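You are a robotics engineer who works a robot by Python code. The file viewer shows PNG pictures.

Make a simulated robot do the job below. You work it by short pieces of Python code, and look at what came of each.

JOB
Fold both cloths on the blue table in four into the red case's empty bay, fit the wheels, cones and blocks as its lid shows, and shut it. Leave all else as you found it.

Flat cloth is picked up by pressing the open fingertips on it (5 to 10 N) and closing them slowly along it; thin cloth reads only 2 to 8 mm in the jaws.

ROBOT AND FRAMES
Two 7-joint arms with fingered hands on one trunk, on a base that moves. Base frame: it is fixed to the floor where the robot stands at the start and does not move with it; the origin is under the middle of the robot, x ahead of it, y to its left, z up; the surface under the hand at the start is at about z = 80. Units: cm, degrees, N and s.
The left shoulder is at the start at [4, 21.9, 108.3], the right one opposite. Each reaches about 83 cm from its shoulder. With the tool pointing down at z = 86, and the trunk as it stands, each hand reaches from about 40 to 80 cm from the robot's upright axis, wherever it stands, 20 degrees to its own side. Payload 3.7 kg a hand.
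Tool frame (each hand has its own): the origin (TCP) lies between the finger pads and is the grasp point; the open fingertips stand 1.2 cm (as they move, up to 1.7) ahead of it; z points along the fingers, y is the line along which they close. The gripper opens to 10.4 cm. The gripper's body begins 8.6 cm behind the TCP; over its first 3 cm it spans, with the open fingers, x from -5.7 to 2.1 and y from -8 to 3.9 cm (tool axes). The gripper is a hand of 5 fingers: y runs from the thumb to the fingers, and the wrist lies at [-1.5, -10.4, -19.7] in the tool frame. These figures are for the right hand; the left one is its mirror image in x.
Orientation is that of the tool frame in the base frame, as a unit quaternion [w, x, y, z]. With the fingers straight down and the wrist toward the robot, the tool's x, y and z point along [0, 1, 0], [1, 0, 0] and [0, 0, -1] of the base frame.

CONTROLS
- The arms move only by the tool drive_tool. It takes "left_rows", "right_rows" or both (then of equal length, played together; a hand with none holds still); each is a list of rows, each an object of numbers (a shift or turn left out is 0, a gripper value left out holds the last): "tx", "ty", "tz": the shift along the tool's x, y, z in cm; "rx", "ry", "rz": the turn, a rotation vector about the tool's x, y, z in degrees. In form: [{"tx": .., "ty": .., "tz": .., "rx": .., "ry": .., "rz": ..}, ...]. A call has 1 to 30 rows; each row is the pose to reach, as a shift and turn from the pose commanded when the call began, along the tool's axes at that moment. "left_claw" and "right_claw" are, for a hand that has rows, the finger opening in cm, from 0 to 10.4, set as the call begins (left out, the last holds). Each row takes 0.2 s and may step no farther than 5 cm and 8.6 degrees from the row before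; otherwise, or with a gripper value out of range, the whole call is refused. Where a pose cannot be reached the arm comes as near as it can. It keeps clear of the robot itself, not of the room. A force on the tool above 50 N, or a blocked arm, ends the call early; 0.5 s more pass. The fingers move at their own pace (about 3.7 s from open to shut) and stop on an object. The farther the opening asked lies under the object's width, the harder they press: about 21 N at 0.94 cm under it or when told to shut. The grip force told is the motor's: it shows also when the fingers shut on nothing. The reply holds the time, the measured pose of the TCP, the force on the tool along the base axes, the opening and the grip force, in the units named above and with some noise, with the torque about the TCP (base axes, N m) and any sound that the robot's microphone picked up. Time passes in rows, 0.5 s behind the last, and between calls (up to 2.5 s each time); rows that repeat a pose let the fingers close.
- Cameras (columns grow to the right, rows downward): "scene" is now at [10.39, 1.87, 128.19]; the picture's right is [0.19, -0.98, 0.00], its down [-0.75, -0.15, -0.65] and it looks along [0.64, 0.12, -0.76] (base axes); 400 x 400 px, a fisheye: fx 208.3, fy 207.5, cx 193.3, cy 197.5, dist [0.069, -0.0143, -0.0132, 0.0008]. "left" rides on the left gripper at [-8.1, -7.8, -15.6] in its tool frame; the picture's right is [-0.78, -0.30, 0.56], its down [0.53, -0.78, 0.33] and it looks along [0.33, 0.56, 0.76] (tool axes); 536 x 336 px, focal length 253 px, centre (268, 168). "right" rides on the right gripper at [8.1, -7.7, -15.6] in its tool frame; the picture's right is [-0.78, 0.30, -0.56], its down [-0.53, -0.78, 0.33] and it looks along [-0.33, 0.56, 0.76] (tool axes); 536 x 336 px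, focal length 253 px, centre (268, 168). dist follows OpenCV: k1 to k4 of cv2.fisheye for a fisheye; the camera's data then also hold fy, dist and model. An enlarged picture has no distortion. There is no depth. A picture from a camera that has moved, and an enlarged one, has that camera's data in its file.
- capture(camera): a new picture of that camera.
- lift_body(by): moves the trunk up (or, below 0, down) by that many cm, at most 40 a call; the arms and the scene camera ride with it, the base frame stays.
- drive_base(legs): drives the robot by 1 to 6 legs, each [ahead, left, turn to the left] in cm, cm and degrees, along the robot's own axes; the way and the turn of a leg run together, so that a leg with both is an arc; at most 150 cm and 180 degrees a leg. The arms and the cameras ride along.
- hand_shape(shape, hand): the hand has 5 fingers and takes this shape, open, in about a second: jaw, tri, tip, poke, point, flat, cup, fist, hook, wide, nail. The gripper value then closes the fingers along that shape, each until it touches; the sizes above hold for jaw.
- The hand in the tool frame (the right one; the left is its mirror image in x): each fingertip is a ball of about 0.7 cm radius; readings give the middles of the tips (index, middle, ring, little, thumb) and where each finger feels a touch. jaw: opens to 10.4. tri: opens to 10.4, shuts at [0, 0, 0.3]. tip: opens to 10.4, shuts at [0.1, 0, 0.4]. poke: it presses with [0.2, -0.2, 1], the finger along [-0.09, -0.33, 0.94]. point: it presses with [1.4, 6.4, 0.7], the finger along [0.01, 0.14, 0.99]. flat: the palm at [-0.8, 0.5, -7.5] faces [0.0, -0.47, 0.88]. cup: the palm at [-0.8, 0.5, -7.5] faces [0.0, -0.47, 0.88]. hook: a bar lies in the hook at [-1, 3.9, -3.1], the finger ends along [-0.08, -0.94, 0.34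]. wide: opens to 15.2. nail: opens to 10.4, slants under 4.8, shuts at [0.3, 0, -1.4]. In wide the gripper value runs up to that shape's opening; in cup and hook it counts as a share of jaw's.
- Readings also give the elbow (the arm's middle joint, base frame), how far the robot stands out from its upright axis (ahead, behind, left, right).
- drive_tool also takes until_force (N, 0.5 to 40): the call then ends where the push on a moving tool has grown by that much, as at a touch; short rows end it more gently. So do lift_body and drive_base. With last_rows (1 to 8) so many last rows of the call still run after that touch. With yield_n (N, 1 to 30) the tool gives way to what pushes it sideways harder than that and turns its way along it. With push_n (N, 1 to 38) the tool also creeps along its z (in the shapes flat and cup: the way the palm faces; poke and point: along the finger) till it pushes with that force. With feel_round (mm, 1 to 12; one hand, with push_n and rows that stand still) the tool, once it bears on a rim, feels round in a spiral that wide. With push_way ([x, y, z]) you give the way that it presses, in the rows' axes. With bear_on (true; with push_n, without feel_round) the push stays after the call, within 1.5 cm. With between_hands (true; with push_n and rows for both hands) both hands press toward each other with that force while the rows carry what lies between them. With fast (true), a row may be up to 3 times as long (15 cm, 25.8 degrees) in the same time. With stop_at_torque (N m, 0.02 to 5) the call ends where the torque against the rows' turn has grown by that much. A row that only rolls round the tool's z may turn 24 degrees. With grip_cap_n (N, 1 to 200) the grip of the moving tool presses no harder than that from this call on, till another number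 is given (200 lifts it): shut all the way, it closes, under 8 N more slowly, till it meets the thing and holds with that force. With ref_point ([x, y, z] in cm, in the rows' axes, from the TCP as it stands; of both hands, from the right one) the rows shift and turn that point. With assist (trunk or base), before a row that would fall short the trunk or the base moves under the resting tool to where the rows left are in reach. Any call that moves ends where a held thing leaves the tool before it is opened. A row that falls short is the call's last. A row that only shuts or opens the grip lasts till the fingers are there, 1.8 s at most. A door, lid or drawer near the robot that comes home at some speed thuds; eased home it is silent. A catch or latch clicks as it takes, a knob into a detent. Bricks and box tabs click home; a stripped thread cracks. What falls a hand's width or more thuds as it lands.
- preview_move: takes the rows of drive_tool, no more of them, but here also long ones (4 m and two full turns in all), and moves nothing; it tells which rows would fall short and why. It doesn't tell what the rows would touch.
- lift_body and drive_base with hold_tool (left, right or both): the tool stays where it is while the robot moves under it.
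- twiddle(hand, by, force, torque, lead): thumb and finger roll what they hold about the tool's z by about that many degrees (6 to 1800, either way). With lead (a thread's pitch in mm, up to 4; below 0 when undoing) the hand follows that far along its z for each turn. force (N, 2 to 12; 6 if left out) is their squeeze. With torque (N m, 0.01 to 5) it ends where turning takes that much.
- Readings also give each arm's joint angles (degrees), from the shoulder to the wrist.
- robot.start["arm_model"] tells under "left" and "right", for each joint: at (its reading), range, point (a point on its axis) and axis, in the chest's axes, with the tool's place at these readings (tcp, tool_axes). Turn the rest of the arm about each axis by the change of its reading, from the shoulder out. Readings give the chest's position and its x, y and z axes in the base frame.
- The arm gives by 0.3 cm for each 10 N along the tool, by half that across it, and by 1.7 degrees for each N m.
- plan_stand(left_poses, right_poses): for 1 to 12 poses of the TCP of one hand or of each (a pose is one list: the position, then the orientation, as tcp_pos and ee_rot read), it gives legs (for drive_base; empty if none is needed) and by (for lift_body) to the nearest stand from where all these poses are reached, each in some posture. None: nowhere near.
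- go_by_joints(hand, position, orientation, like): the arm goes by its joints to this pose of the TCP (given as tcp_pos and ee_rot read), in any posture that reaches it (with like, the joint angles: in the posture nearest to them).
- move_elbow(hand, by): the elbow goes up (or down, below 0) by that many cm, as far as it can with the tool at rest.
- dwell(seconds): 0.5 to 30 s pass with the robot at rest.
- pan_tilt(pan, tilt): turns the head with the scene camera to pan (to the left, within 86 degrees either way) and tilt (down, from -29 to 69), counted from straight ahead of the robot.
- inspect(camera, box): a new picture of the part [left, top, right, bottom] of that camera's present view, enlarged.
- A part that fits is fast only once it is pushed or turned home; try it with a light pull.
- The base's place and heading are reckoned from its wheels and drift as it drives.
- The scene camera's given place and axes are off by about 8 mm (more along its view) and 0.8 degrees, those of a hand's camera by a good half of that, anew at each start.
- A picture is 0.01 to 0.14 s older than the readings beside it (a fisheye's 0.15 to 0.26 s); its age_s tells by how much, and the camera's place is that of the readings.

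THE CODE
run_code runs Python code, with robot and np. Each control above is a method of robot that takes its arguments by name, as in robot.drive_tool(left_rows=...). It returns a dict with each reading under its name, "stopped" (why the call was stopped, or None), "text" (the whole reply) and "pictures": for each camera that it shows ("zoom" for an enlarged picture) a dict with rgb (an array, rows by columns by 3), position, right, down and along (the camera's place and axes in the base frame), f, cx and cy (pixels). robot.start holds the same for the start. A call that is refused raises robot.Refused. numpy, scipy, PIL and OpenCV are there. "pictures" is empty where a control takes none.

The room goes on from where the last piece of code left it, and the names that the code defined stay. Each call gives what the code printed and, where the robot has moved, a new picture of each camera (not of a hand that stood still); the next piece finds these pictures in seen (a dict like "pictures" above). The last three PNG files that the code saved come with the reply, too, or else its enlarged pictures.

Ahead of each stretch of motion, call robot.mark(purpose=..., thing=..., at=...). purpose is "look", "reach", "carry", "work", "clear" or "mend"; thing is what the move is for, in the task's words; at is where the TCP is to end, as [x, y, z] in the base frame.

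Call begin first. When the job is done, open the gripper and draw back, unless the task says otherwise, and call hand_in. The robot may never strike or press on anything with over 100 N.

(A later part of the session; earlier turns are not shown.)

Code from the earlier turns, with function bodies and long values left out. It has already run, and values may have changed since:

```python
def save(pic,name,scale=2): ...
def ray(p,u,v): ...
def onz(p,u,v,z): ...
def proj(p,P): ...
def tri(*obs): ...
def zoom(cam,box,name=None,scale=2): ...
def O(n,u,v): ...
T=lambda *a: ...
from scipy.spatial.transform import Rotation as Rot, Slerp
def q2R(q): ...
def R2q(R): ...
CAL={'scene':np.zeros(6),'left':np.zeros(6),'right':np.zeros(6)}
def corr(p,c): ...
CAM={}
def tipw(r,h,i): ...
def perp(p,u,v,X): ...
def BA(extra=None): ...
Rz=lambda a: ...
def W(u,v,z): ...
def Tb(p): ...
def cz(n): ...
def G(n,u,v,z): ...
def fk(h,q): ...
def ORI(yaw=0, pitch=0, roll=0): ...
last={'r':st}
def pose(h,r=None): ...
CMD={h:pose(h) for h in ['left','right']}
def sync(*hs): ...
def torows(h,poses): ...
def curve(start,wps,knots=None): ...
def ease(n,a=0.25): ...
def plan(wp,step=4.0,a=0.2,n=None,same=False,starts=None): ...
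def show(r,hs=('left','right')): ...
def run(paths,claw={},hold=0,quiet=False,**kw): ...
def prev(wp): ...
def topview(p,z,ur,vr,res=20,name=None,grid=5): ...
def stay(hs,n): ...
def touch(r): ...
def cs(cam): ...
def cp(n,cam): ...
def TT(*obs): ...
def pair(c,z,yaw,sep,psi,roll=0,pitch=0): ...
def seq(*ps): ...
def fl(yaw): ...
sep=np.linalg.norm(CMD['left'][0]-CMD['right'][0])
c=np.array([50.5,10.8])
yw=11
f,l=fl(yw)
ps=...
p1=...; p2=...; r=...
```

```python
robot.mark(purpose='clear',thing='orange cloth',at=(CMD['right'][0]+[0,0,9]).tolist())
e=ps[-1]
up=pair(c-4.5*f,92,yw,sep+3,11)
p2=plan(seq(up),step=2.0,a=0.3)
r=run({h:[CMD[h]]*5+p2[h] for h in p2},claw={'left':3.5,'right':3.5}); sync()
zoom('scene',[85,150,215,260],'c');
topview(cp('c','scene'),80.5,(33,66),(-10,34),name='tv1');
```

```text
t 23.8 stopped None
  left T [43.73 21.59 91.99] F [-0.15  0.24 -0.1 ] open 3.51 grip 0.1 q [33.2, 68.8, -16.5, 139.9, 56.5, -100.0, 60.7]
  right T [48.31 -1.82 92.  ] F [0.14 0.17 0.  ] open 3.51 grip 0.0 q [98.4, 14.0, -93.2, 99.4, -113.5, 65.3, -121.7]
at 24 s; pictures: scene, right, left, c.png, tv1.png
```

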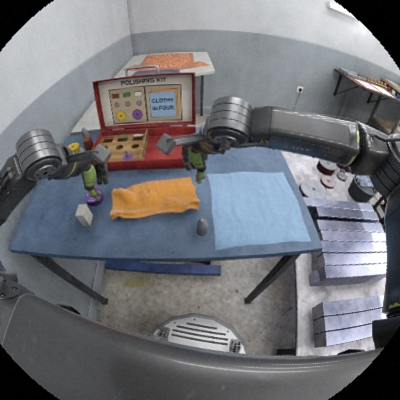

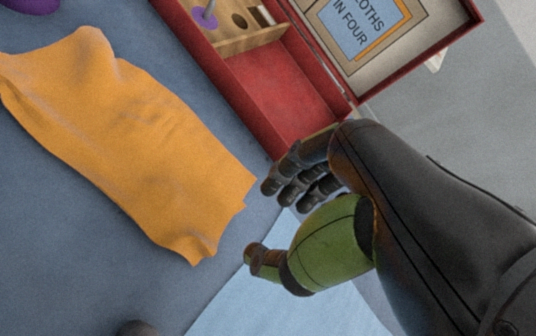

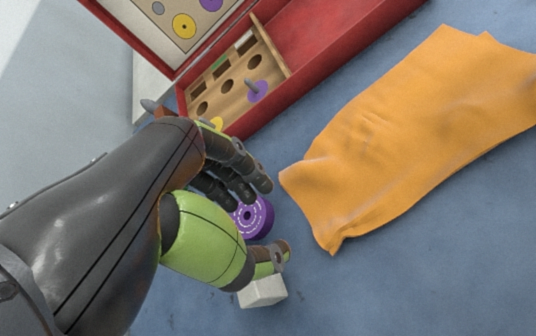

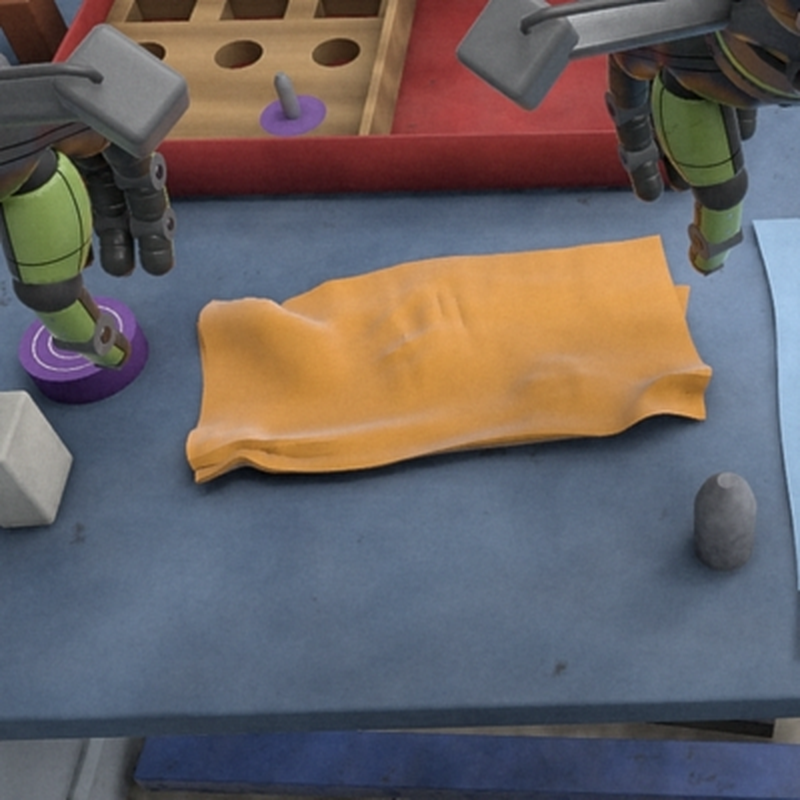

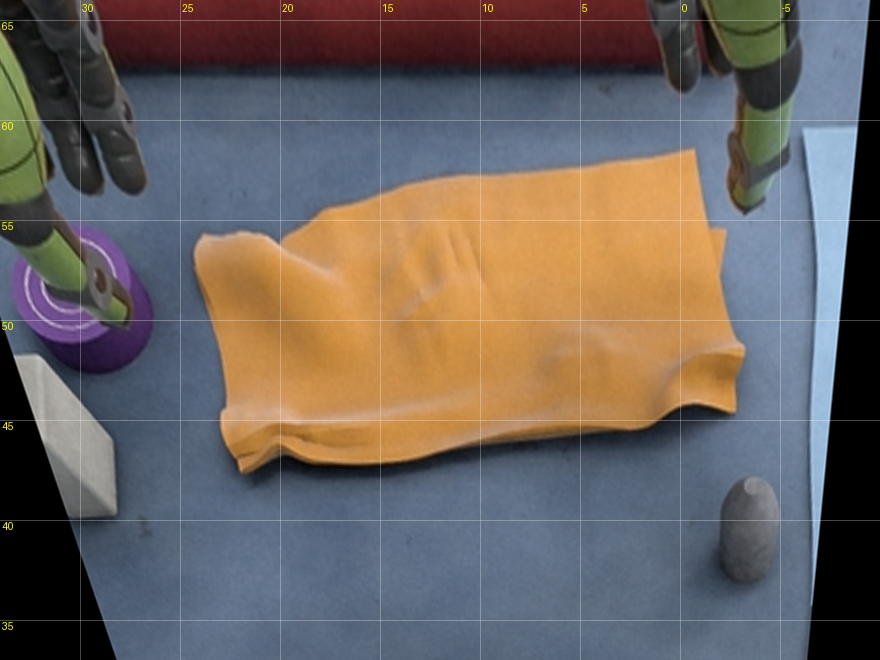

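```python
zoom('left',[260,130,400,270],'a');zoom('right',[130,130,290,280],'b');zoom('scene',[100,172,160,230],'c')
```

```text
at 24 s; pictures: a.png, b.png, c.png
```

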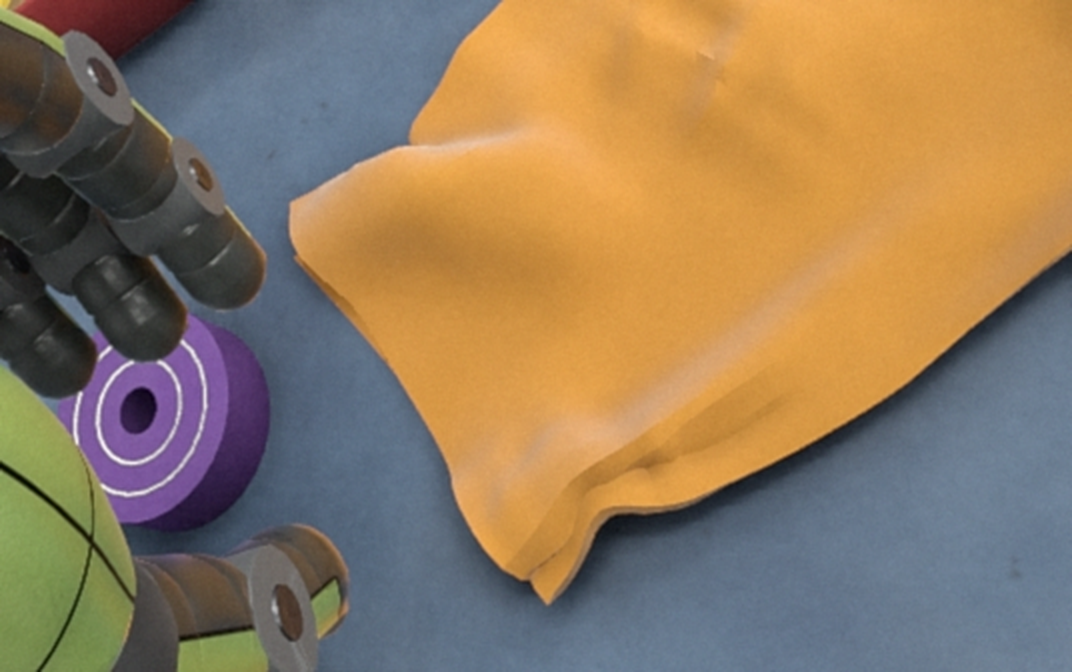

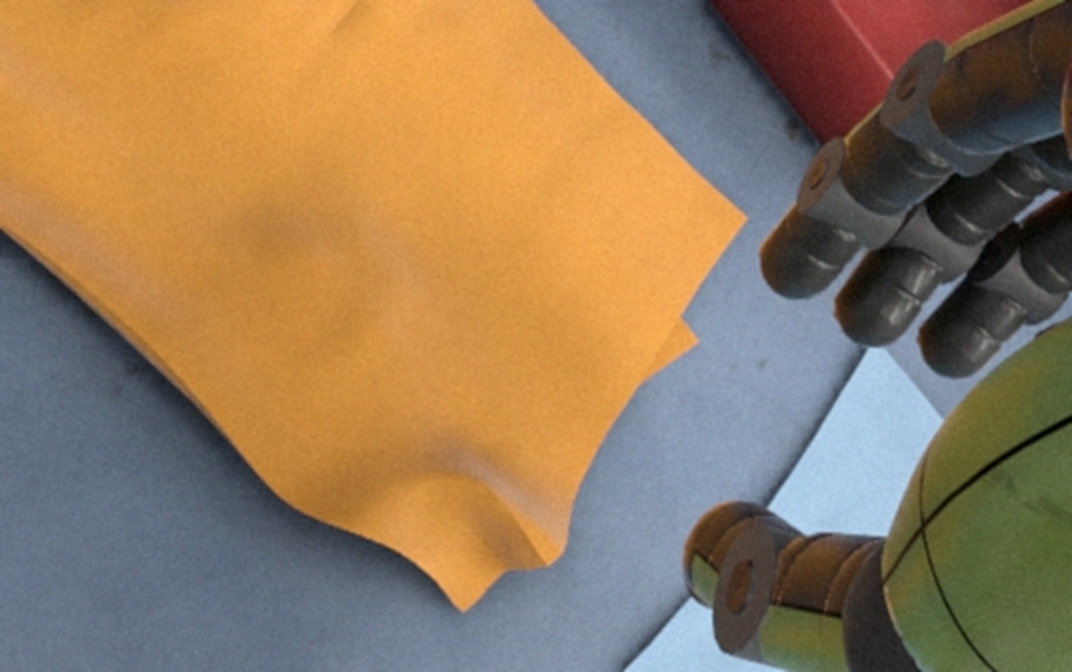

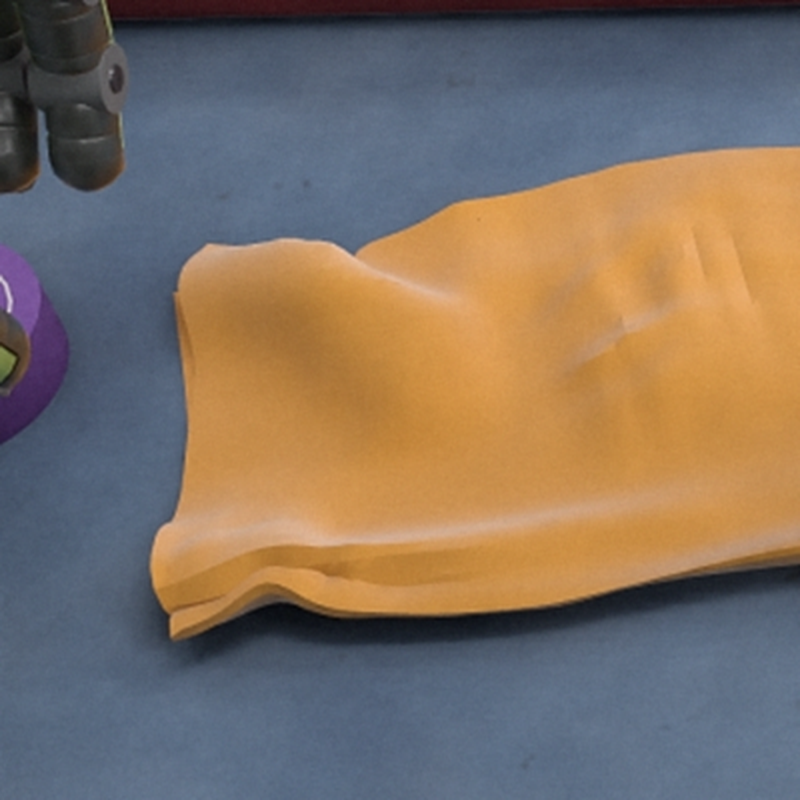

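```python
a_,b_,c_=cp('a','left'),cp('b','right'),cp('c','scene')
print('hump',TT((a_,290/2,205/2),(c_,208/2,245/2)),'foldtip',TT((a_,548/2,604/2),(c_,172/2,640/2)),'notch',TT((a_,410/2,144/2),(c_,357/2,256/2)))
print('top corner R',TT((cs('left'),443,24),(b_,747/2,218/2)),'bottom corner R',TT((cs('left'),486,31),(b_,698/2,342/2)))
def pq(p): return [float(x) for x in p[0]]+R2q(p[1])
def stand(ps):
    r=robot.plan_stand(**{h+'_poses':[pq(p[h]) for p in ps if h in p] for h in ['left','right'] if any(h in p for p in ps)}); print(r['text'] if isinstance(r,dict) else r); return r
orange2=[pair((49.3,10.7),81.2,-82,8.5,28,10),pair((49.3,10.7),97,-82,8.5,28,10)]
bay=[pair((62,6.5),97,0,8.5,28,10),pair((78.5,6.5),83.5,0,8.5,28,10,10)]
blue1=[pair((46.6,-19.8),81.2,0,22,10),pair((46.6,-19.8),95,0,22,10),pair((60,-19.8),82.5,0,22,10)]
blue2=[pair((53,-19.8),81.2,-82,8.5,28,10),pair((53,-19.8),97,-82,8.5,28,10)]
stand(orange2+bay); stand(orange2+bay+blue1+blue2);
```

```text
hump (array([53.53, 23.55, 81.26]), [0.11, 0.11]) foldtip (array([41.56, 21.46, 81.64]), [0.04, 0.04]) notch (array([53.43, 19.99, 80.77]), [0.15, 0.15])
top corner R (array([58.99, -0.83, 79.82]), [0.09, 0.09]) bottom corner R (array([54.94, -2.44, 79.79]), [0.07, 0.07])
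legs: [[15.0, 15.0, 0.0]]
by: 0.0
legs: None
by: None
at 24 s; pictures: scene
```

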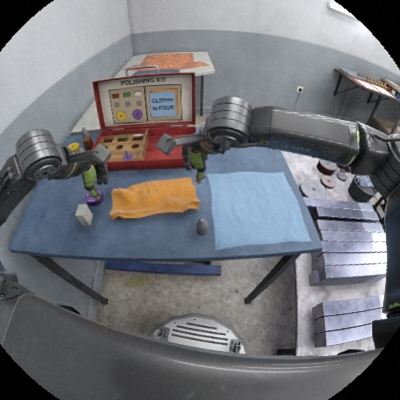

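```python
def curstand():
    x,y,hd=last['r']['robot x, y, heading']; t=Tb([x,y,0]); return np.array([t[0],t[1],hd-12.5,last['r']['chest position'][2]])
def eqv(S,pz):
    c0=curstand(); Rr=Rz(c0[2]-S[2]); p,R=pz
    return (W(c0[0],c0[1],c0[3])+Rr@(p-W(S[0],S[1],S[3])),Rr@R)
def prevS(S,ps,quiet=False):
    wp={h:[eqv(S,p[h]) for p in ps] for h in ps[0]}
    r=robot.preview_move(**{h+'_rows':torows(h,w) for h,w in wp.items()})
    t=' | '.join(l[:230] for l in r['text'].split('\n') if 'fingertips' not in l)
    if not quiet: print(S,t)
    return t
import time
t0=time.time()
o2=[pair((49.3,10.7),90,-40,16,28,10),pair((49.3,10.7),86,-82,8.5,28,10)]+orange2+[pair((55,8),97,-40,8.5,28,10)]+bay
b1=[pair((62,0),95,0,18,20)]+[pair((46.6,-19.8),90,0,22,10)]+blue1
b2=[pair((55,-19.8),90,-40,16,28,10)]+blue2+[pair((57,-7),97,-40,8.5,28,10)]+bay
for S in [(14,0,0,108),(14,0,0,116),(14,5,0,116),(16,5,-12,116),(16,0,8,116)]:
    prevS(S,o2); prevS(S,b1+b2)
print(time.time()-t0)
```

```text
(14, 0, 0, 108) every row is in reach
(14, 0, 0, 108) right hand would fall short: row 6, 7, 8, 9 (row 6: joint 4 at its end (1 is at the shoulder); short by 0.6 cm and 1.0 degrees; another posture of the arm reaches the last pose; with assist the robot looks for a place from which t
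(14, 0, 0, 116) every row is in reach
(14, 0, 0, 116) right hand would fall short: row 8 (row 8: joint 4 at its end (1 is at the shoulder); short by 2.0 cm and 0.0 degrees; another posture of the arm reaches the last pose; with assist the robot looks for a place from which the rows a
(14, 5, 0, 116) every row is in reach
(14, 5, 0, 116) left hand would fall short: row 7, 8 (row 7: the arm would meet the robot's body; short by 2.6 cm and 10.0 degrees; another posture of the arm reaches the last pose; with assist the robot looks for a place from which the rows are  | right hand would fall short: row 8, 9 (row 8: joint 4 at its end (1 is at the shoulder); short by 7.8 cm and 0.0 degrees; another posture of the arm reaches the last pose; with assist the robot looks for a place from which the row
(16, 5, -12, 116) every row is in reach
(16, 5, -12, 116) every row is in reach
(16, 0, 8, 116) every row is in reach
(16, 0, 8, 116) left hand would fall short: row 7, 8 (row 7: the arm would meet the robot's body; short by 1.8 cm and 7.0 degrees; the last pose is in reach with the trunk moved by 5.0 cm; with assist the robot looks for a place from which the ro | right hand would fall short: row 2, 3, 4, 5, 6, 7, 8, 9, 10 (row 2: joint 4 at its end (1 is at the shoulder); short by 13.6 cm and 5.0 degrees; another posture of the arm reaches the last pose; with assist the robot looks for a p
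6.863497257232666
at 24 s; pictures: scene
```

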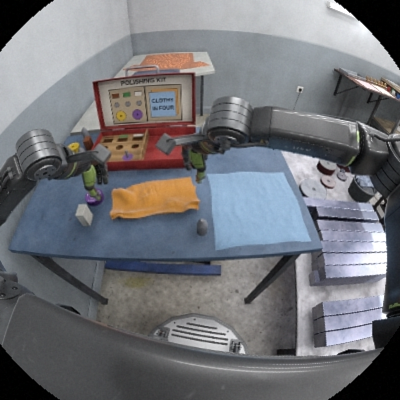

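```python
p=cs('scene')
for nm,(u,v) in {'beam L':(106,268),'beam R':(221,276),'leg L foot':(106,303),'leg R foot':(246,303),'base front':(200,314),'base L':(155,338),'base R':(246,350)}.items():
    print(nm,[Tb(onz(p,u,v,z)) for z in (0,25)])
zoom('scene',[60,240,330,380],'c')
for S in [(14,3,-12.3,116),(14,5,-12.3,114),(15,4,-12.3,112),(13,4,-12.3,114)]:
    prevS(S,o2); prevS(S,b1+b2)
prevS((14,5,-12.3,114),[pair((50,5),90,0,16,10),pair((50,5),90,0,9,10)])
prevS((14,5,-12.3,114),[pair((50,5),90,0,16,28,10),pair((50,5),90,0,7.5,28,10),pair((50,5),90,0,6.5,28,10),pair((50,5),90,0,5.5,28,10)]);
```

```text
beam L [array([57.42, 57.03,  0.  ]), array([48.26, 45.77, 25.  ])]
beam R [array([ 51.98, -18.28,   0.  ]), array([ 43.89, -14.81,  25.  ])]
leg L foot [array([33.91, 53.22,  0.  ]), array([29.35, 42.7 , 25.  ])]
leg R foot [array([ 33.59, -31.89,   0.  ]), array([ 29.1 , -25.76,  25.  ])]
base front [array([28.79, -4.16,  0.  ]), array([25.23, -3.45, 25.  ])]
base L [array([14.73, 21.56,  0.  ]), array([13.92, 17.23, 25.  ])]
base R [array([  5.75, -28.85,   0.  ]), array([  6.7 , -23.32,  25.  ])]
(14, 3, -12.3, 116) right hand would fall short: row 7 (row 7: joint 7 at its end (1 is at the shoulder); short by 0.3 cm and 0.0 degrees; another posture of the arm reaches the last pose; with assist the robot looks for a place from which the rows a
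(14, 3, -12.3, 116) right hand would fall short: row 11 (row 11: joint 7 at its end (1 is at the shoulder); short by 0.3 cm and 0.0 degrees; another posture of the arm reaches the last pose; with assist the robot looks for a place from which the rows
(14, 5, -12.3, 114) every row is in reach
(14, 5, -12.3, 114) every row is in reach
(15, 4, -12.3, 112) every row is in reach
(15, 4, -12.3, 112) every row is in reach
(13, 4, -12.3, 114) right hand would fall short: row 7 (row 7: joint 7 at its end (1 is at the shoulder); short by 1.3 cm and 1.0 degrees; another posture of the arm reaches the last pose; with assist the robot looks for a place from which the rows a
(13, 4, -12.3, 114) right hand would fall short: row 11 (row 11: joint 7 at its end (1 is at the shoulder); short by 1.3 cm and 1.0 degrees; another posture of the arm reaches the last pose; with assist the robot looks for a place from which the rows
(14, 5, -12.3, 114) left hand would fall short: row 1, 2 (row 1: joint 4 at its end (1 is at the shoulder); short by 12.5 cm and 7.0 degrees; the last pose is in reach with the trunk moved by 5.0 cm; with assist the robot looks for a place from which
(14, 5, -12.3, 114) left hand would fall short: row 1, 2 (row 1: joint 4 at its end (1 is at the shoulder); short by 10.5 cm and 18.0 degrees; another posture of the arm reaches the last pose; with assist the robot looks for a place from which the ro
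at 24 s; pictures: scene, c.png
```

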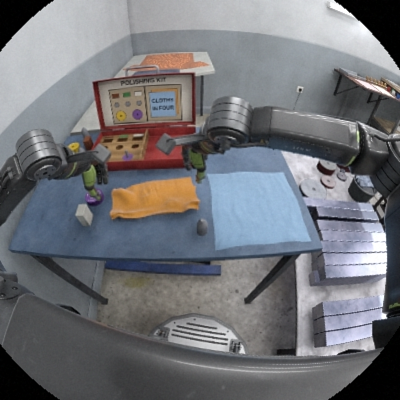

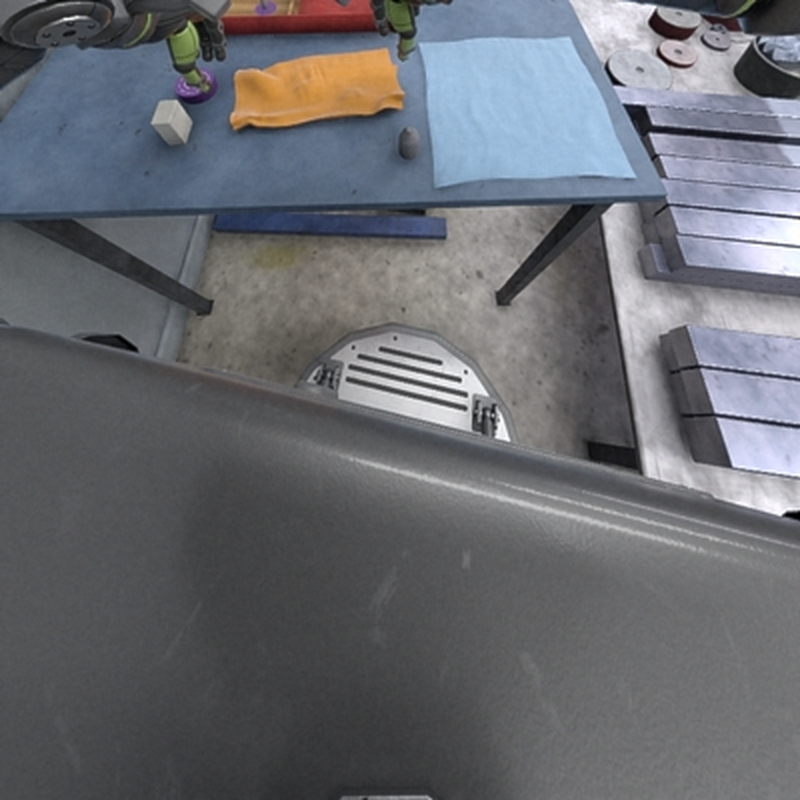

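```python
for S in [(15.5,4.5,-12.3,108.2),(15.5,4.5,-12.3,113)]:
    prevS(S,o2); prevS(S,b1+b2)
S=(15.5,4.5,-12.3,113)
prevS(S,[pair((62,0),90,0,16,10),pair((62,0),90,0,9,10)])
prevS(S,[pair((62,0),90,0,16,28,10)]+[pair((62,0),90,0,s,28,10) for s in (8.5,8,7.5,7,6.5,6,5)]);
prevS(S,[pair((62,0),90,0,16,35,10)]+[pair((62,0),90,0,s,35,10) for s in (8.5,8,7.5,7,6.5,6,5)]);
```

```text
(15.5, 4.5, -12.3, 108.2) every row is in reach
(15.5, 4.5, -12.3, 108.2) every row is in reach
(15.5, 4.5, -12.3, 113) every row is in reach
(15.5, 4.5, -12.3, 113) every row is in reach
(15.5, 4.5, -12.3, 113) every row is in reach
(15.5, 4.5, -12.3, 113) every row is in reach
(15.5, 4.5, -12.3, 113) every row is in reach
at 24 s; pictures: scene
```

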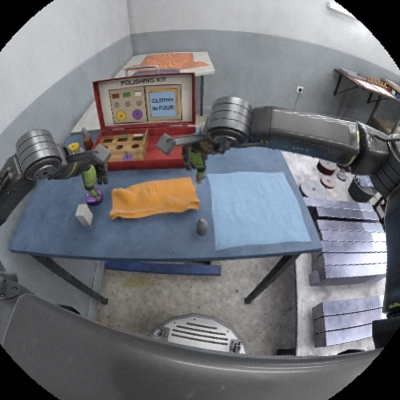

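```python
pa=corr(zoom('scene',[70,135,125,190],'a'),CAL['scene']); pb=corr(zoom('left',[170,100,310,290],'b'),CAL['left']); pc=corr(zoom('scene',[150,120,215,190],'c'),CAL['scene'])
print(proj(pa,cs('left')['position'])*2,proj(pc,cs('right')['position'])*2,pa['f'],np.linalg.norm(pa['position']-cs('left')['position']),pc['f'],np.linalg.norm(pa['position']-cs('right')['position']))
```

```text
[528.84 404.98] [242.83 346.45] 1190.0 35.962148451341356 1121.7 34.76757362499609
at 24 s; pictures: a.png, b.png, c.png
```

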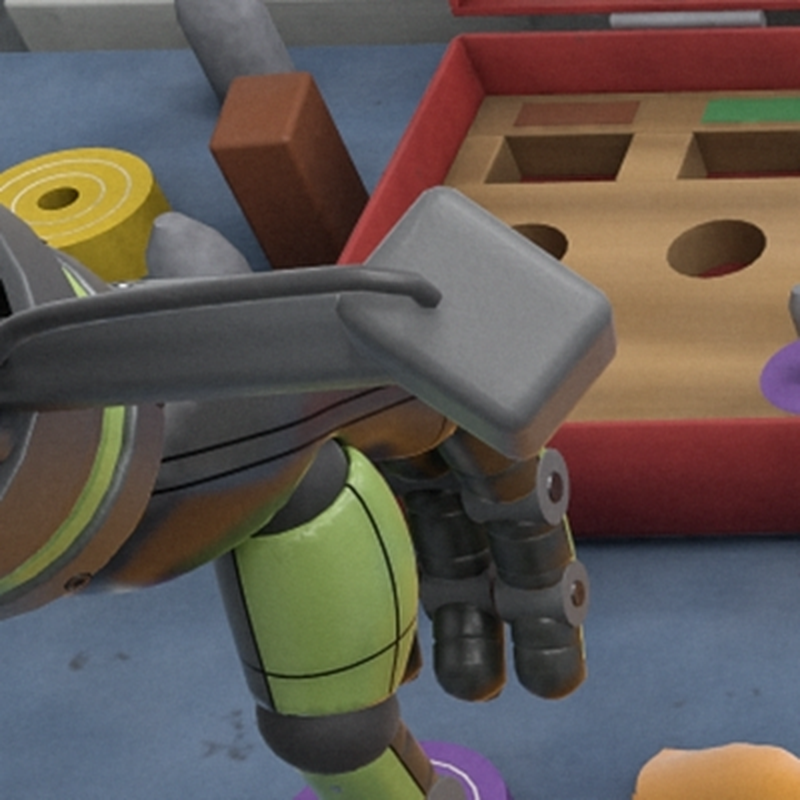

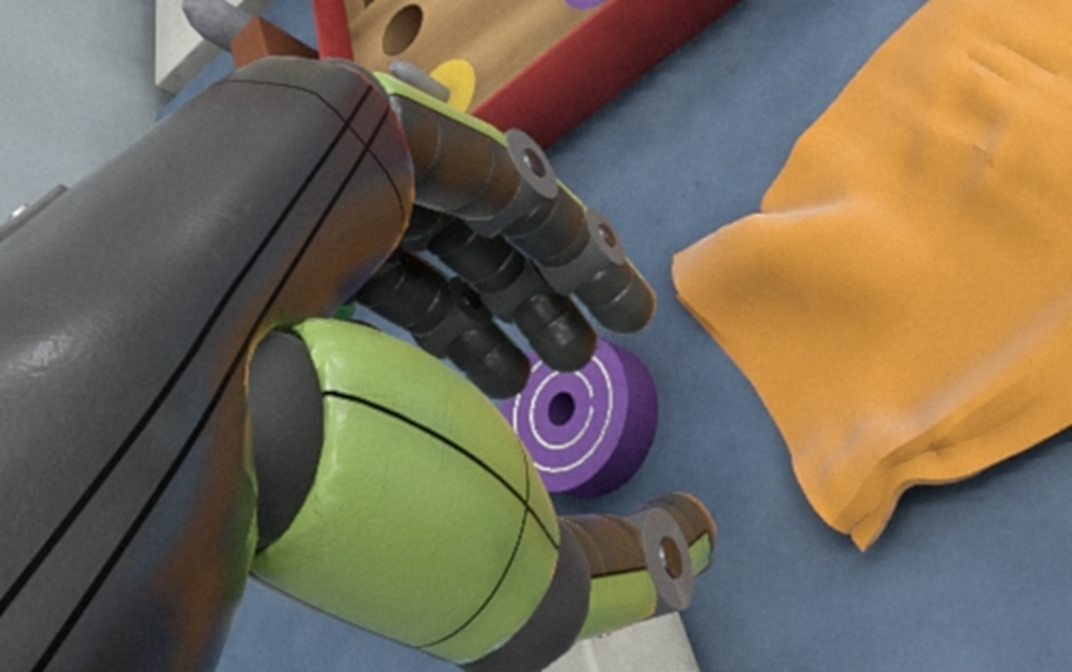

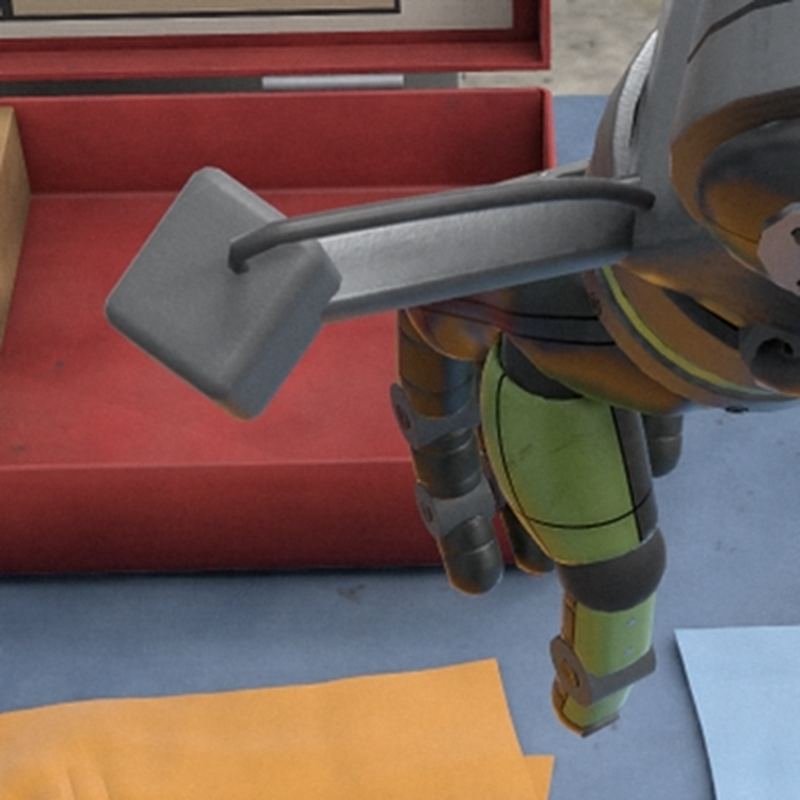

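```python
pL,RL=pose('left')
for nm,A,B in [('PIP',(554,487),(534,163)),('DIP',(577,594),(606,237)),('tip',(549,668),(624,303))]:
    X,e=tri((pa,A[0]/2,A[1]/2),(pb,B[0]/2,B[1]/2)); print(nm,RL.T@(X-pL),e)
print(last['r']['left_fingertips'])
# right-hand point model (x mirrored for left): centre, radius
al=np.array([-0.33,0.56,0.76])
HM=[(np.array([8.1,-7.7,-15.6])-1.3*al,2.0),([0.6,2.5,0.4],0.75),([1.0,4.0,-1.5],1.0),([1.2,4.8,-3.8],1.15),([1.2,3.2,-8.0],1.3),([0,-2.5,0.3],0.8),([0.3,-3.9,-1.5],1.1),([0.8,-4.8,-6.5],1.7)]
def gap(psi,roll,sep):
    t=pair((50,0),81,0,sep,psi,roll)['right']
    return np.array([-2*(Tb(t[0]+t[1]@np.array(c))[1]+r) for c,r in HM])
for psi,roll,s in [(28,10,8.5),(28,10,8),(32,10,8),(25,14,8),(28,14,8),(35,8,8)]: print(psi,roll,s,gap(psi,roll,s))
```

```text
PIP [-2.42  2.49 -4.86] [0.02, 0.02]
DIP [-1.8   2.64 -1.84] [0.05, 0.05]
tip [-0.84  2.16 -0.21] [0.0, 0.0]
[[-0.61, 2.56, 0.45], [1.05, 2.47, 0.41], [2.82, 2.48, -0.03], [4.37, 2.72, -1.19], [-0.04, -2.53, 0.25]]
28 10 8.5 [ 2.67  3.49  1.47  0.77  3.26  9.16  9.9  10.21]
28 10 8 [2.17 2.99 0.97 0.27 2.76 8.66 9.4  9.71]
32 10 8 [ 3.57  2.73  0.53 -0.27  2.36  8.96  9.87 10.27]
25 14 8 [ 3.4   3.16  1.52  1.2   4.09  8.38  9.23 10.1 ]
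28 14 8 [ 4.39  2.95  1.17  0.76  3.76  8.62  9.59 10.51]
35 8 8 [ 3.61  2.57  0.13 -0.89  1.61  9.2  10.13 10.29]
at 24 s; pictures: none, as the robot has not moved
```

```python
robot.mark(purpose='reach',thing='orange cloth',at=W(45.5,10,81.2).tolist())
r=robot.drive_base(legs=[[13.7,7.5,0]]); last['r']=r; sync(); show(r); print(r['robot x, y, heading'],curstand(),r['stands out'])
```

```text
t 25.8 stopped None
  left T [58.78 26.1  92.  ] F [-0.22 -0.05 -0.1 ] open 3.51 grip 0.0 q [33.2, 68.9, -16.4, 139.8, 56.6, -99.9, 60.7]
  right T [63.32  2.63 92.06] F [ 0.08 -0.12  0.2 ] open 3.51 grip 0.0 q [98.5, 14.1, -93.1, 99.5, -113.4, 65.3, -121.7]
[13.81, 7.46, 0.1] [ 15.1    4.29 -12.4  108.2 ] [54.0, 39.0, 59.0, 33.0]
at 26 s; pictures: scene, right, left
```

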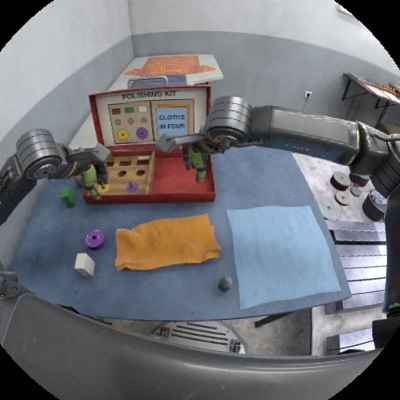

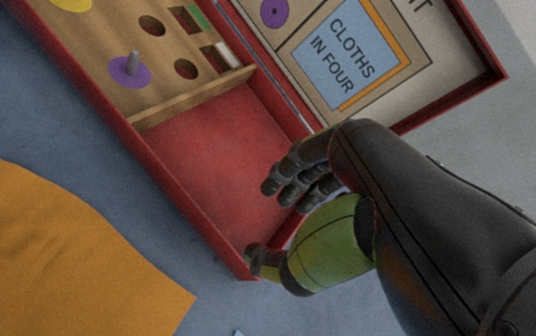

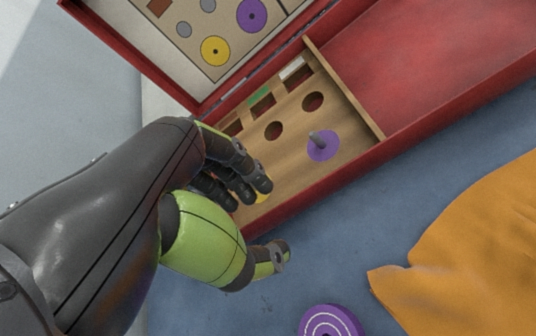

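```python
zoom('left',[220,20,400,190],'L1tray');CAM['L1tray']='left'
zoom('right',[60,0,280,160],'R1tray');CAM['R1tray']='right'
zoom('scene',[85,145,165,210],'S1tray');CAM['S1tray']='scene'
```

```text
at 26 s; pictures: L1tray.png, R1tray.png, S1tray.png
```

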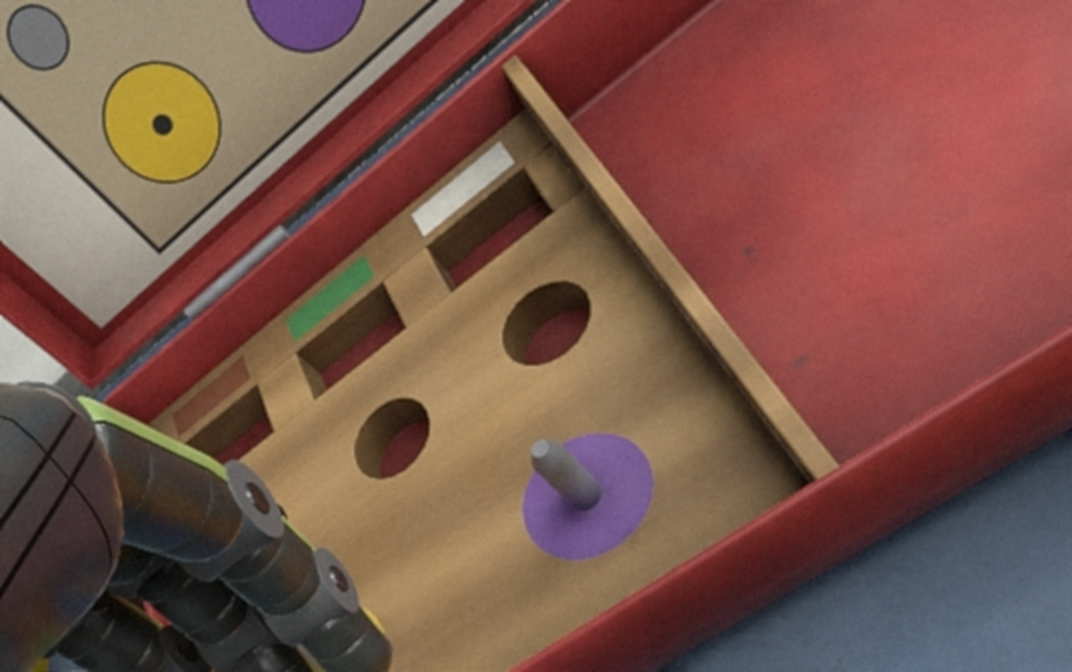

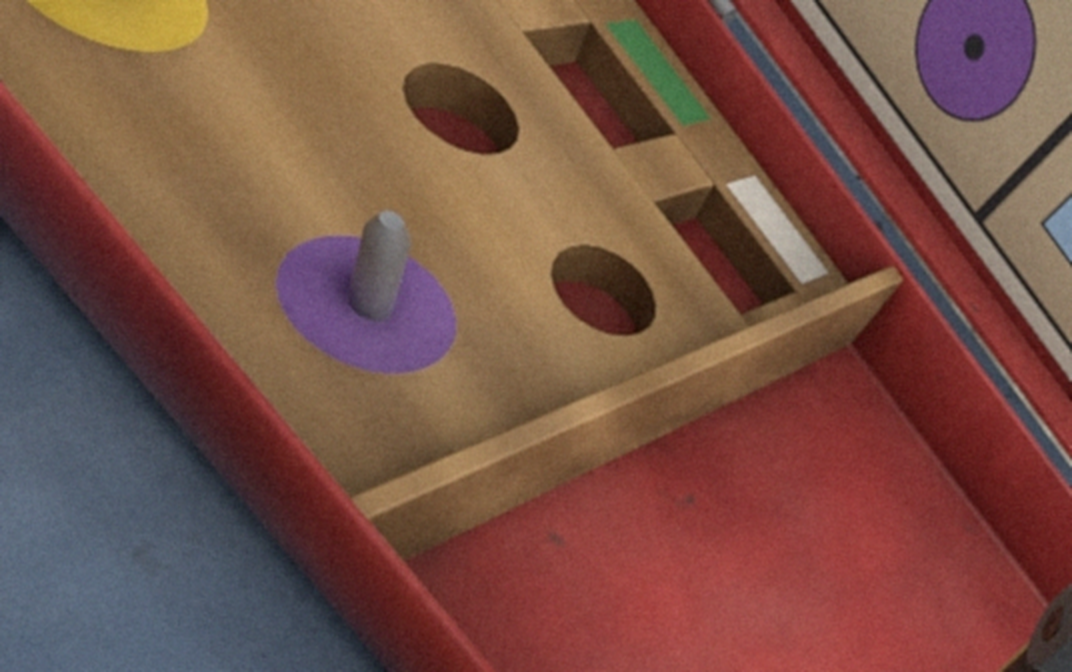

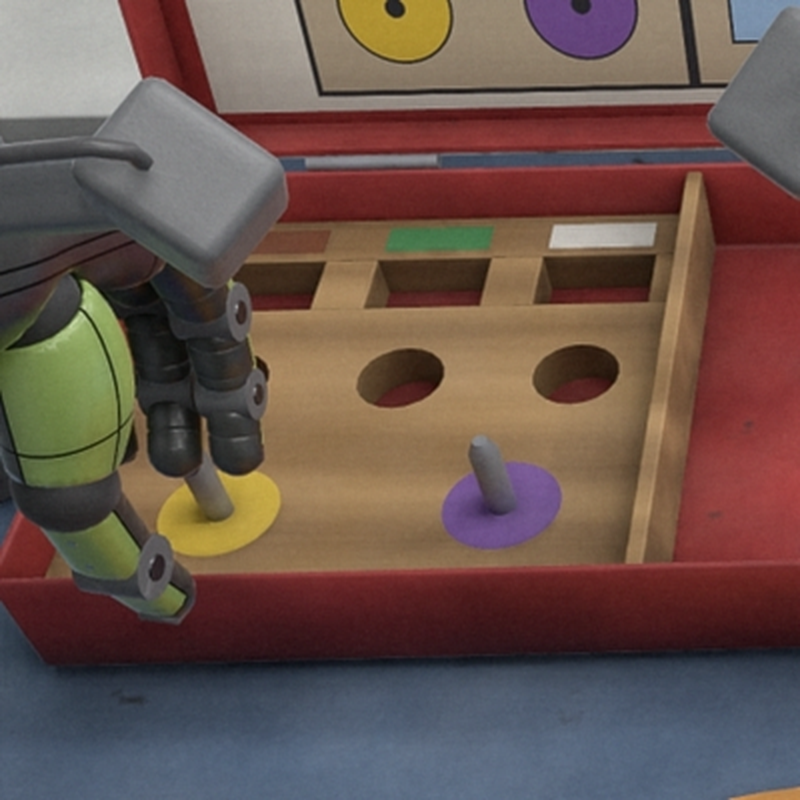

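```python
zoom('scene',[105,190,245,305],'S1strip');CAM['S1strip']='scene'
zoom('scene',[60,220,120,285],'S1near');CAM['S1near']='scene'
topview(cz('S1strip'),80.5,(33,66),(-10,34),name='tv1');
```

```text
at 26 s; pictures: S1strip.png, S1near.png, tv1.png
```

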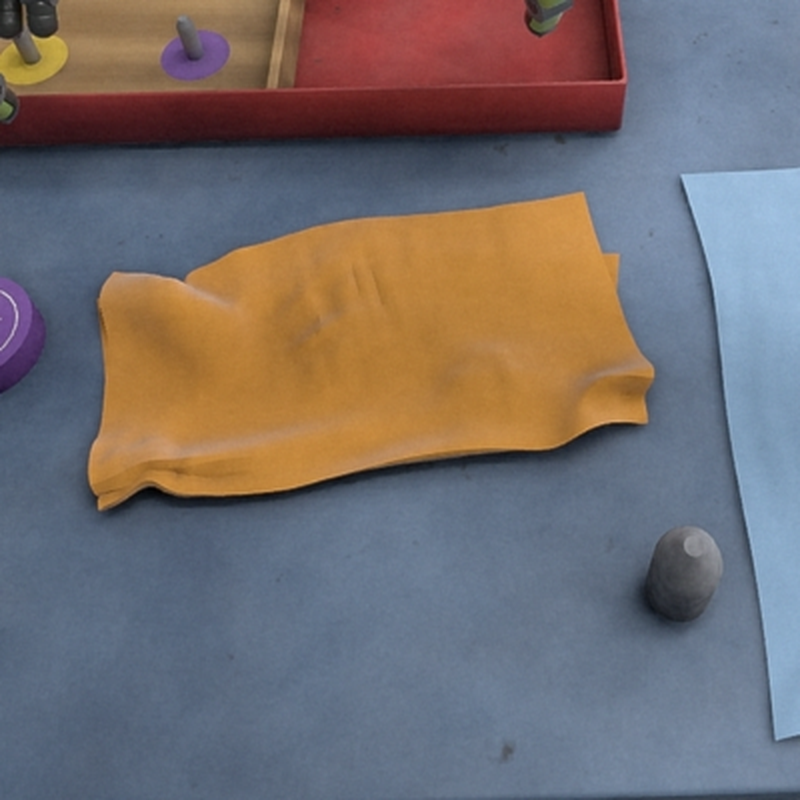

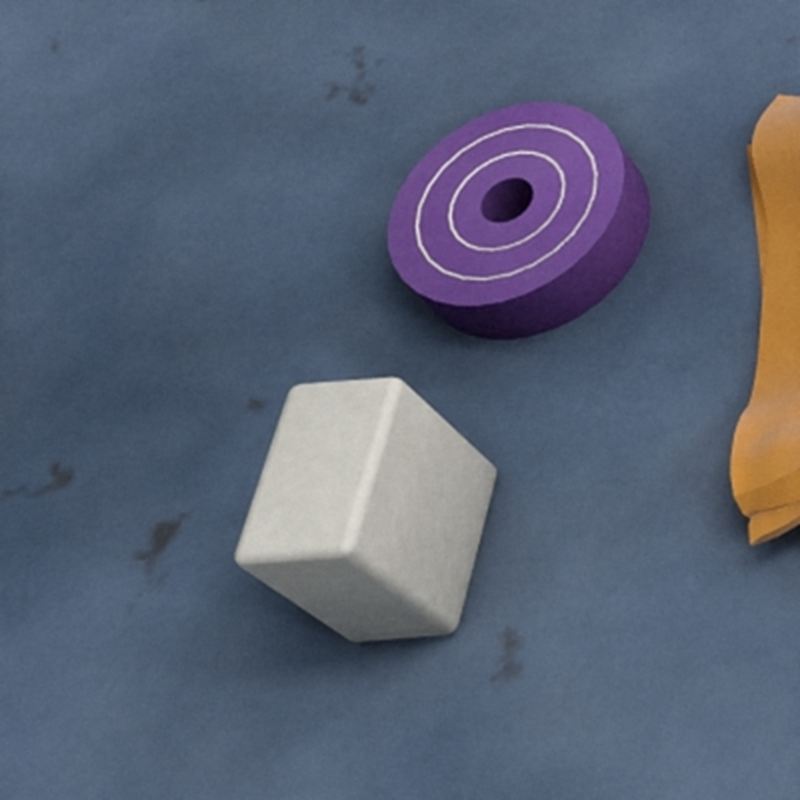

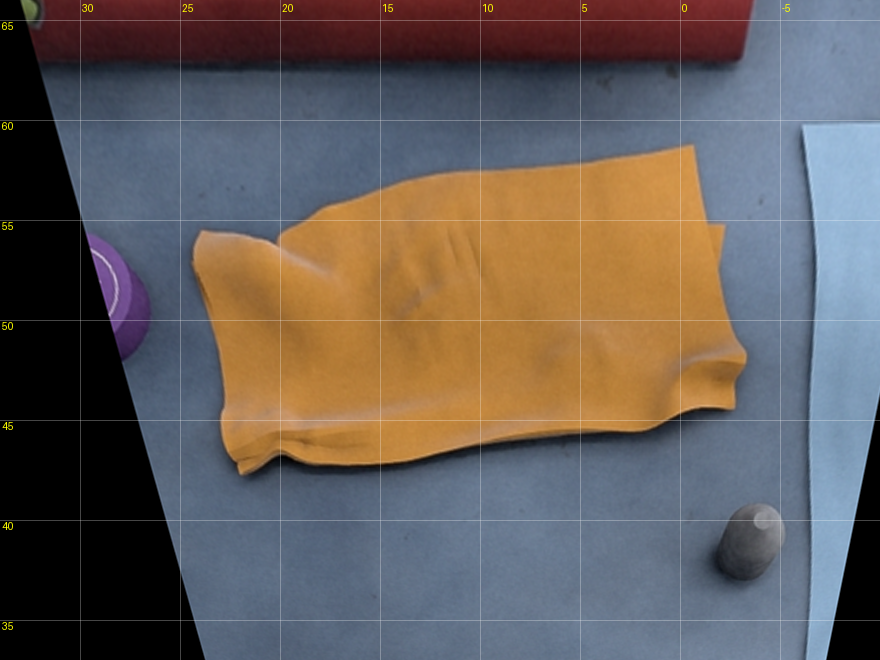

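```python
def spheres(h,pz,op=4.0):
    k=op/2+0.72; s=1 if h=='right' else -1
    L=[(np.array([8.1,-7.7,-15.6])-1.3*al,2.1),([4,-9,-18],1.3),([0.6,k,0.4],0.75),([1.0,k+0.3,-1.7],0.95),([1.5,1.6+0.45*k,-4.7],1.0),([1.2,1.5,-8.6],1.4),
       ([-1.1,k,0.4],0.75),([-1.0,k+0.4,-1.9],0.95),([-0.9,2+0.45*k,-4.7],1.0),([-2.8,k,0.0],0.75),([-2.8,k+0.3,-2.2],0.95),([-2.8,1.8+0.45*k,-5],1.0),([-4.25,k+0.2,-1.2],0.75),([-4.5,k,-3.3],0.95),([-4.7,1.2+0.4*k,-6],1.0),([-4.4,0.5,-9.3],1.4),([-1.6,1.8,-9.3],1.6),
       ([0,-k,0.3],0.85),([0.1,-k-1.1,-1.6],1.1),([0.3,-2.6-0.55*k,-4.6],1.2),([0.6,-4.2-0.15*k,-7.5],1.7),([-3.8,-3.5,-11.5],2.0),([0,-4.5,-12],2.2),([-1.5,-7,-15.3],3.5),([-1.5,-10.4,-19.7],4.5)]
    C=np.array([np.array(c,float)*[s,1,1] for c,_ in L]); return pz[0]+C@pz[1].T,np.array([r for _,r in L])
def handgap(paths,op=4.0):
    out=[]
    for a,b in zip(paths['left'],paths['right']):
        A,ra=spheres('left',a,op);B,rb=spheres('right',b,op)
        out.append((np.linalg.norm(A[:,None]-B[None],axis=2)-ra[:,None]-rb[None]).min())
    return np.array(out)
c2=np.array([48.9,10.6])
ps=[pair((57,12.5),91,-25,18,22,7),pair((51,11),87.5,-68,10.5,28,10),pair(c2,83.5,-82,8,28,10)]
pl=plan(seq(*ps),step=3,same=True); print(len(pl['left']),handgap(pl))
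r=prev({h:p for h,p in pl.items()})
```

```text
17 [6.07 6.04 6.09 6.32 6.7  7.21 7.81 8.08 7.62 6.9  6.08 5.31 4.71 4.02 2.92 2.2  1.97]
every row is in reach
left fingertips at the last pose, as now bent (base frame): [[48.2, 19.9, 83.2], [49.9, 19.7, 82.9], [51.6, 19.5, 83.0], [53.3, 19.1, 83.9], [49.5, 24.9, 83.2]]
right fingertips at the last pose, as now bent (base frame): [[44.0, 18.4, 83.2], [42.8, 17.2, 82.9], [41.8, 15.9, 83.0], [40.8, 14.5, 83.9], [39.8, 21.3, 83.1]]
at 26 s; pictures: scene
```

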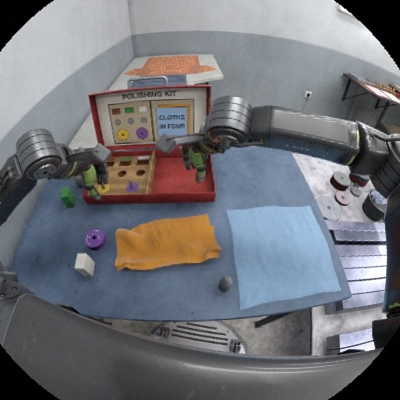

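```python
robot.mark(purpose='reach',thing='orange cloth',at=ps[-1]['right'][0].tolist())
r=run(pl,claw={'left':4,'right':4}); sync(); print(r['left_elbow'],r['right_elbow'])
```

```text
t 29.6 stopped None
  left T [52.85 11.17 83.47] F [ 0.01 -0.41  0.  ] open 3.89 grip 0.0 q [41.3, 41.6, -35.4, 110.6, 95.4, -96.0, -39.0]
  right T [44.96 10.02 83.5 ] F [-0.08  0.12  0.  ] open 3.97 grip 0.1 q [90.0, -20.5, -100.5, 107.3, -109.0, 114.9, -9.1]
[35.1, 49.7, 91.0] [46.69, -1.42, 107.9]
at 30 s; pictures: scene, right, left
```

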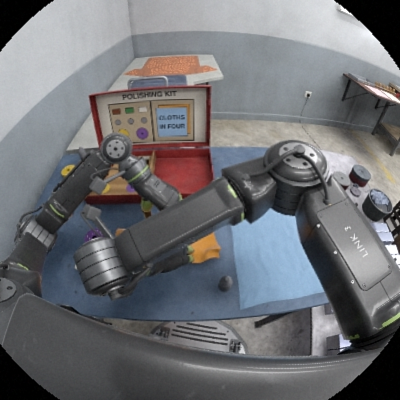

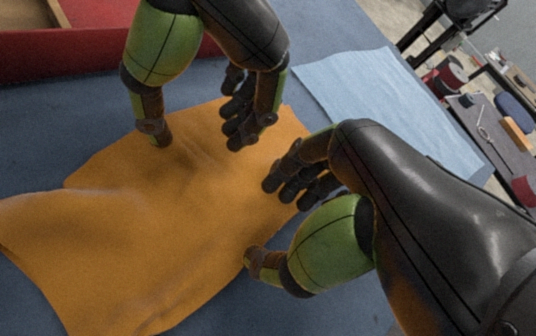

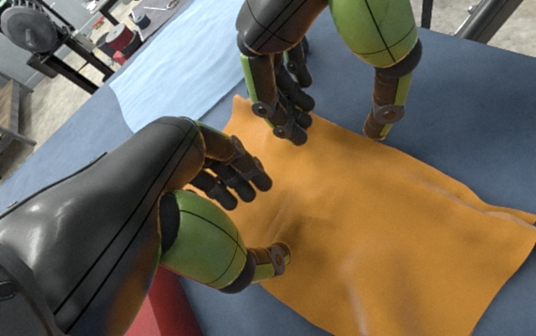

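```python
c2=np.array([49.15,10.6])
robot.mark(purpose='reach',thing='orange cloth',at=pair(c2,81.3,-82,7.6,28,10)['right'][0].tolist())
pl=plan(seq(pair(c2,82.1,-82,7.6,28,10)),n=2,a=0)
r=run(pl,hold=5,push_n=8); touch(r)
```

```text
t 31.5 stopped None
  left T [52.8  11.05 81.61] F [ 1.54 -1.37  8.  ] open 3.97 grip 0.0 q [39.1, 41.7, -36.1, 110.0, 93.4, -94.2, -41.8]
  right T [45.51 10.19 81.14] F [-0.32 -1.46  9.8 ] open 3.97 grip 0.1 q [88.3, -21.4, -104.4, 104.8, -111.4, 112.4, -9.6]
left_mean force: [1.25, -1.21, 7.81]
left_moment: [-0.15, -0.06, -0.01]
right_mean force: [0.27, -0.64, 5.1]
right_moment: [-0.25, -0.04, -0.02]
at 31 s; pictures: scene, right, left
```

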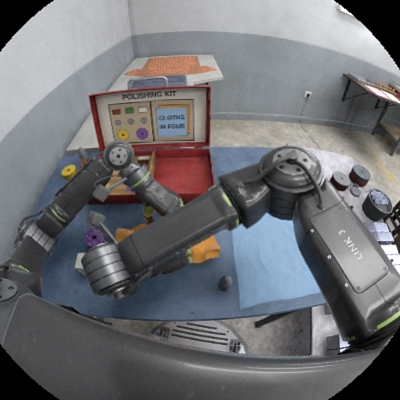

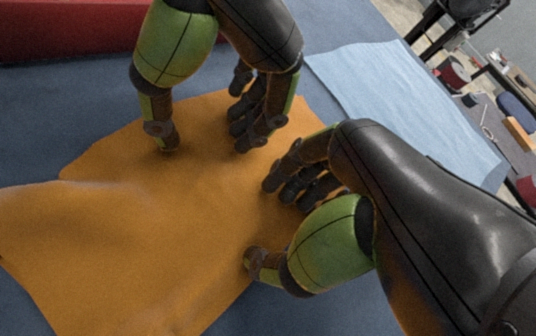

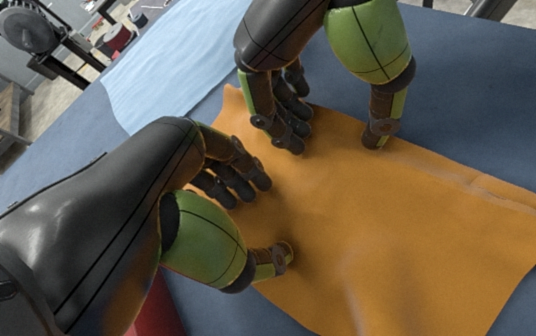

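```python
robot.mark(purpose='work',thing='orange cloth',at=CMD['right'][0].tolist())
Rx=lambda a: Rot.from_euler('x',a,degrees=True).as_matrix()
pl={h:[(CMD[h][0],CMD[h][1]@Rx(a))]*9 for h,a in [('left',-1.5),('right',-2.3)]}
r=run(pl,claw={'left':0,'right':0},push_n=8); touch(r)
print(r['left_fingertips'],r['right_fingertips'])
```

```text
t 33.8 stopped None
  left T [52.71 11.12 81.52] F [-2.21 -0.74  5.6 ] open 0.03 grip 21.2 q [38.6, 41.9, -35.7, 109.8, 94.1, -93.9, -42.5]
  right T [45.59 10.28 81.05] F [0.97 0.2  7.6 ] open 0.0 grip 21.6 q [88.5, -22.6, -105.2, 103.9, -111.5, 113.1, -9.3]
left_mean force: [-1.38, -1.57, 8.01]
left_moment: [0.03, -0.01, -0.07]
right_mean force: [2.72, 0.23, 8.12]
right_moment: [-0.06, 0.1, 0.02]
[[-0.61, 0.59, 0.51], [1.04, 1.66, 0.31], [2.86, 0.44, -0.02], [4.19, 0.63, -1.22], [0.2, -0.43, 0.21]] [[0.75, 0.29, 0.4], [-1.23, 1.19, 0.26], [-2.74, 0.18, -0.08], [-4.21, 0.41, -1.15], [-0.13, -0.23, 0.15]]
at 34 s; pictures: scene, right, left
```

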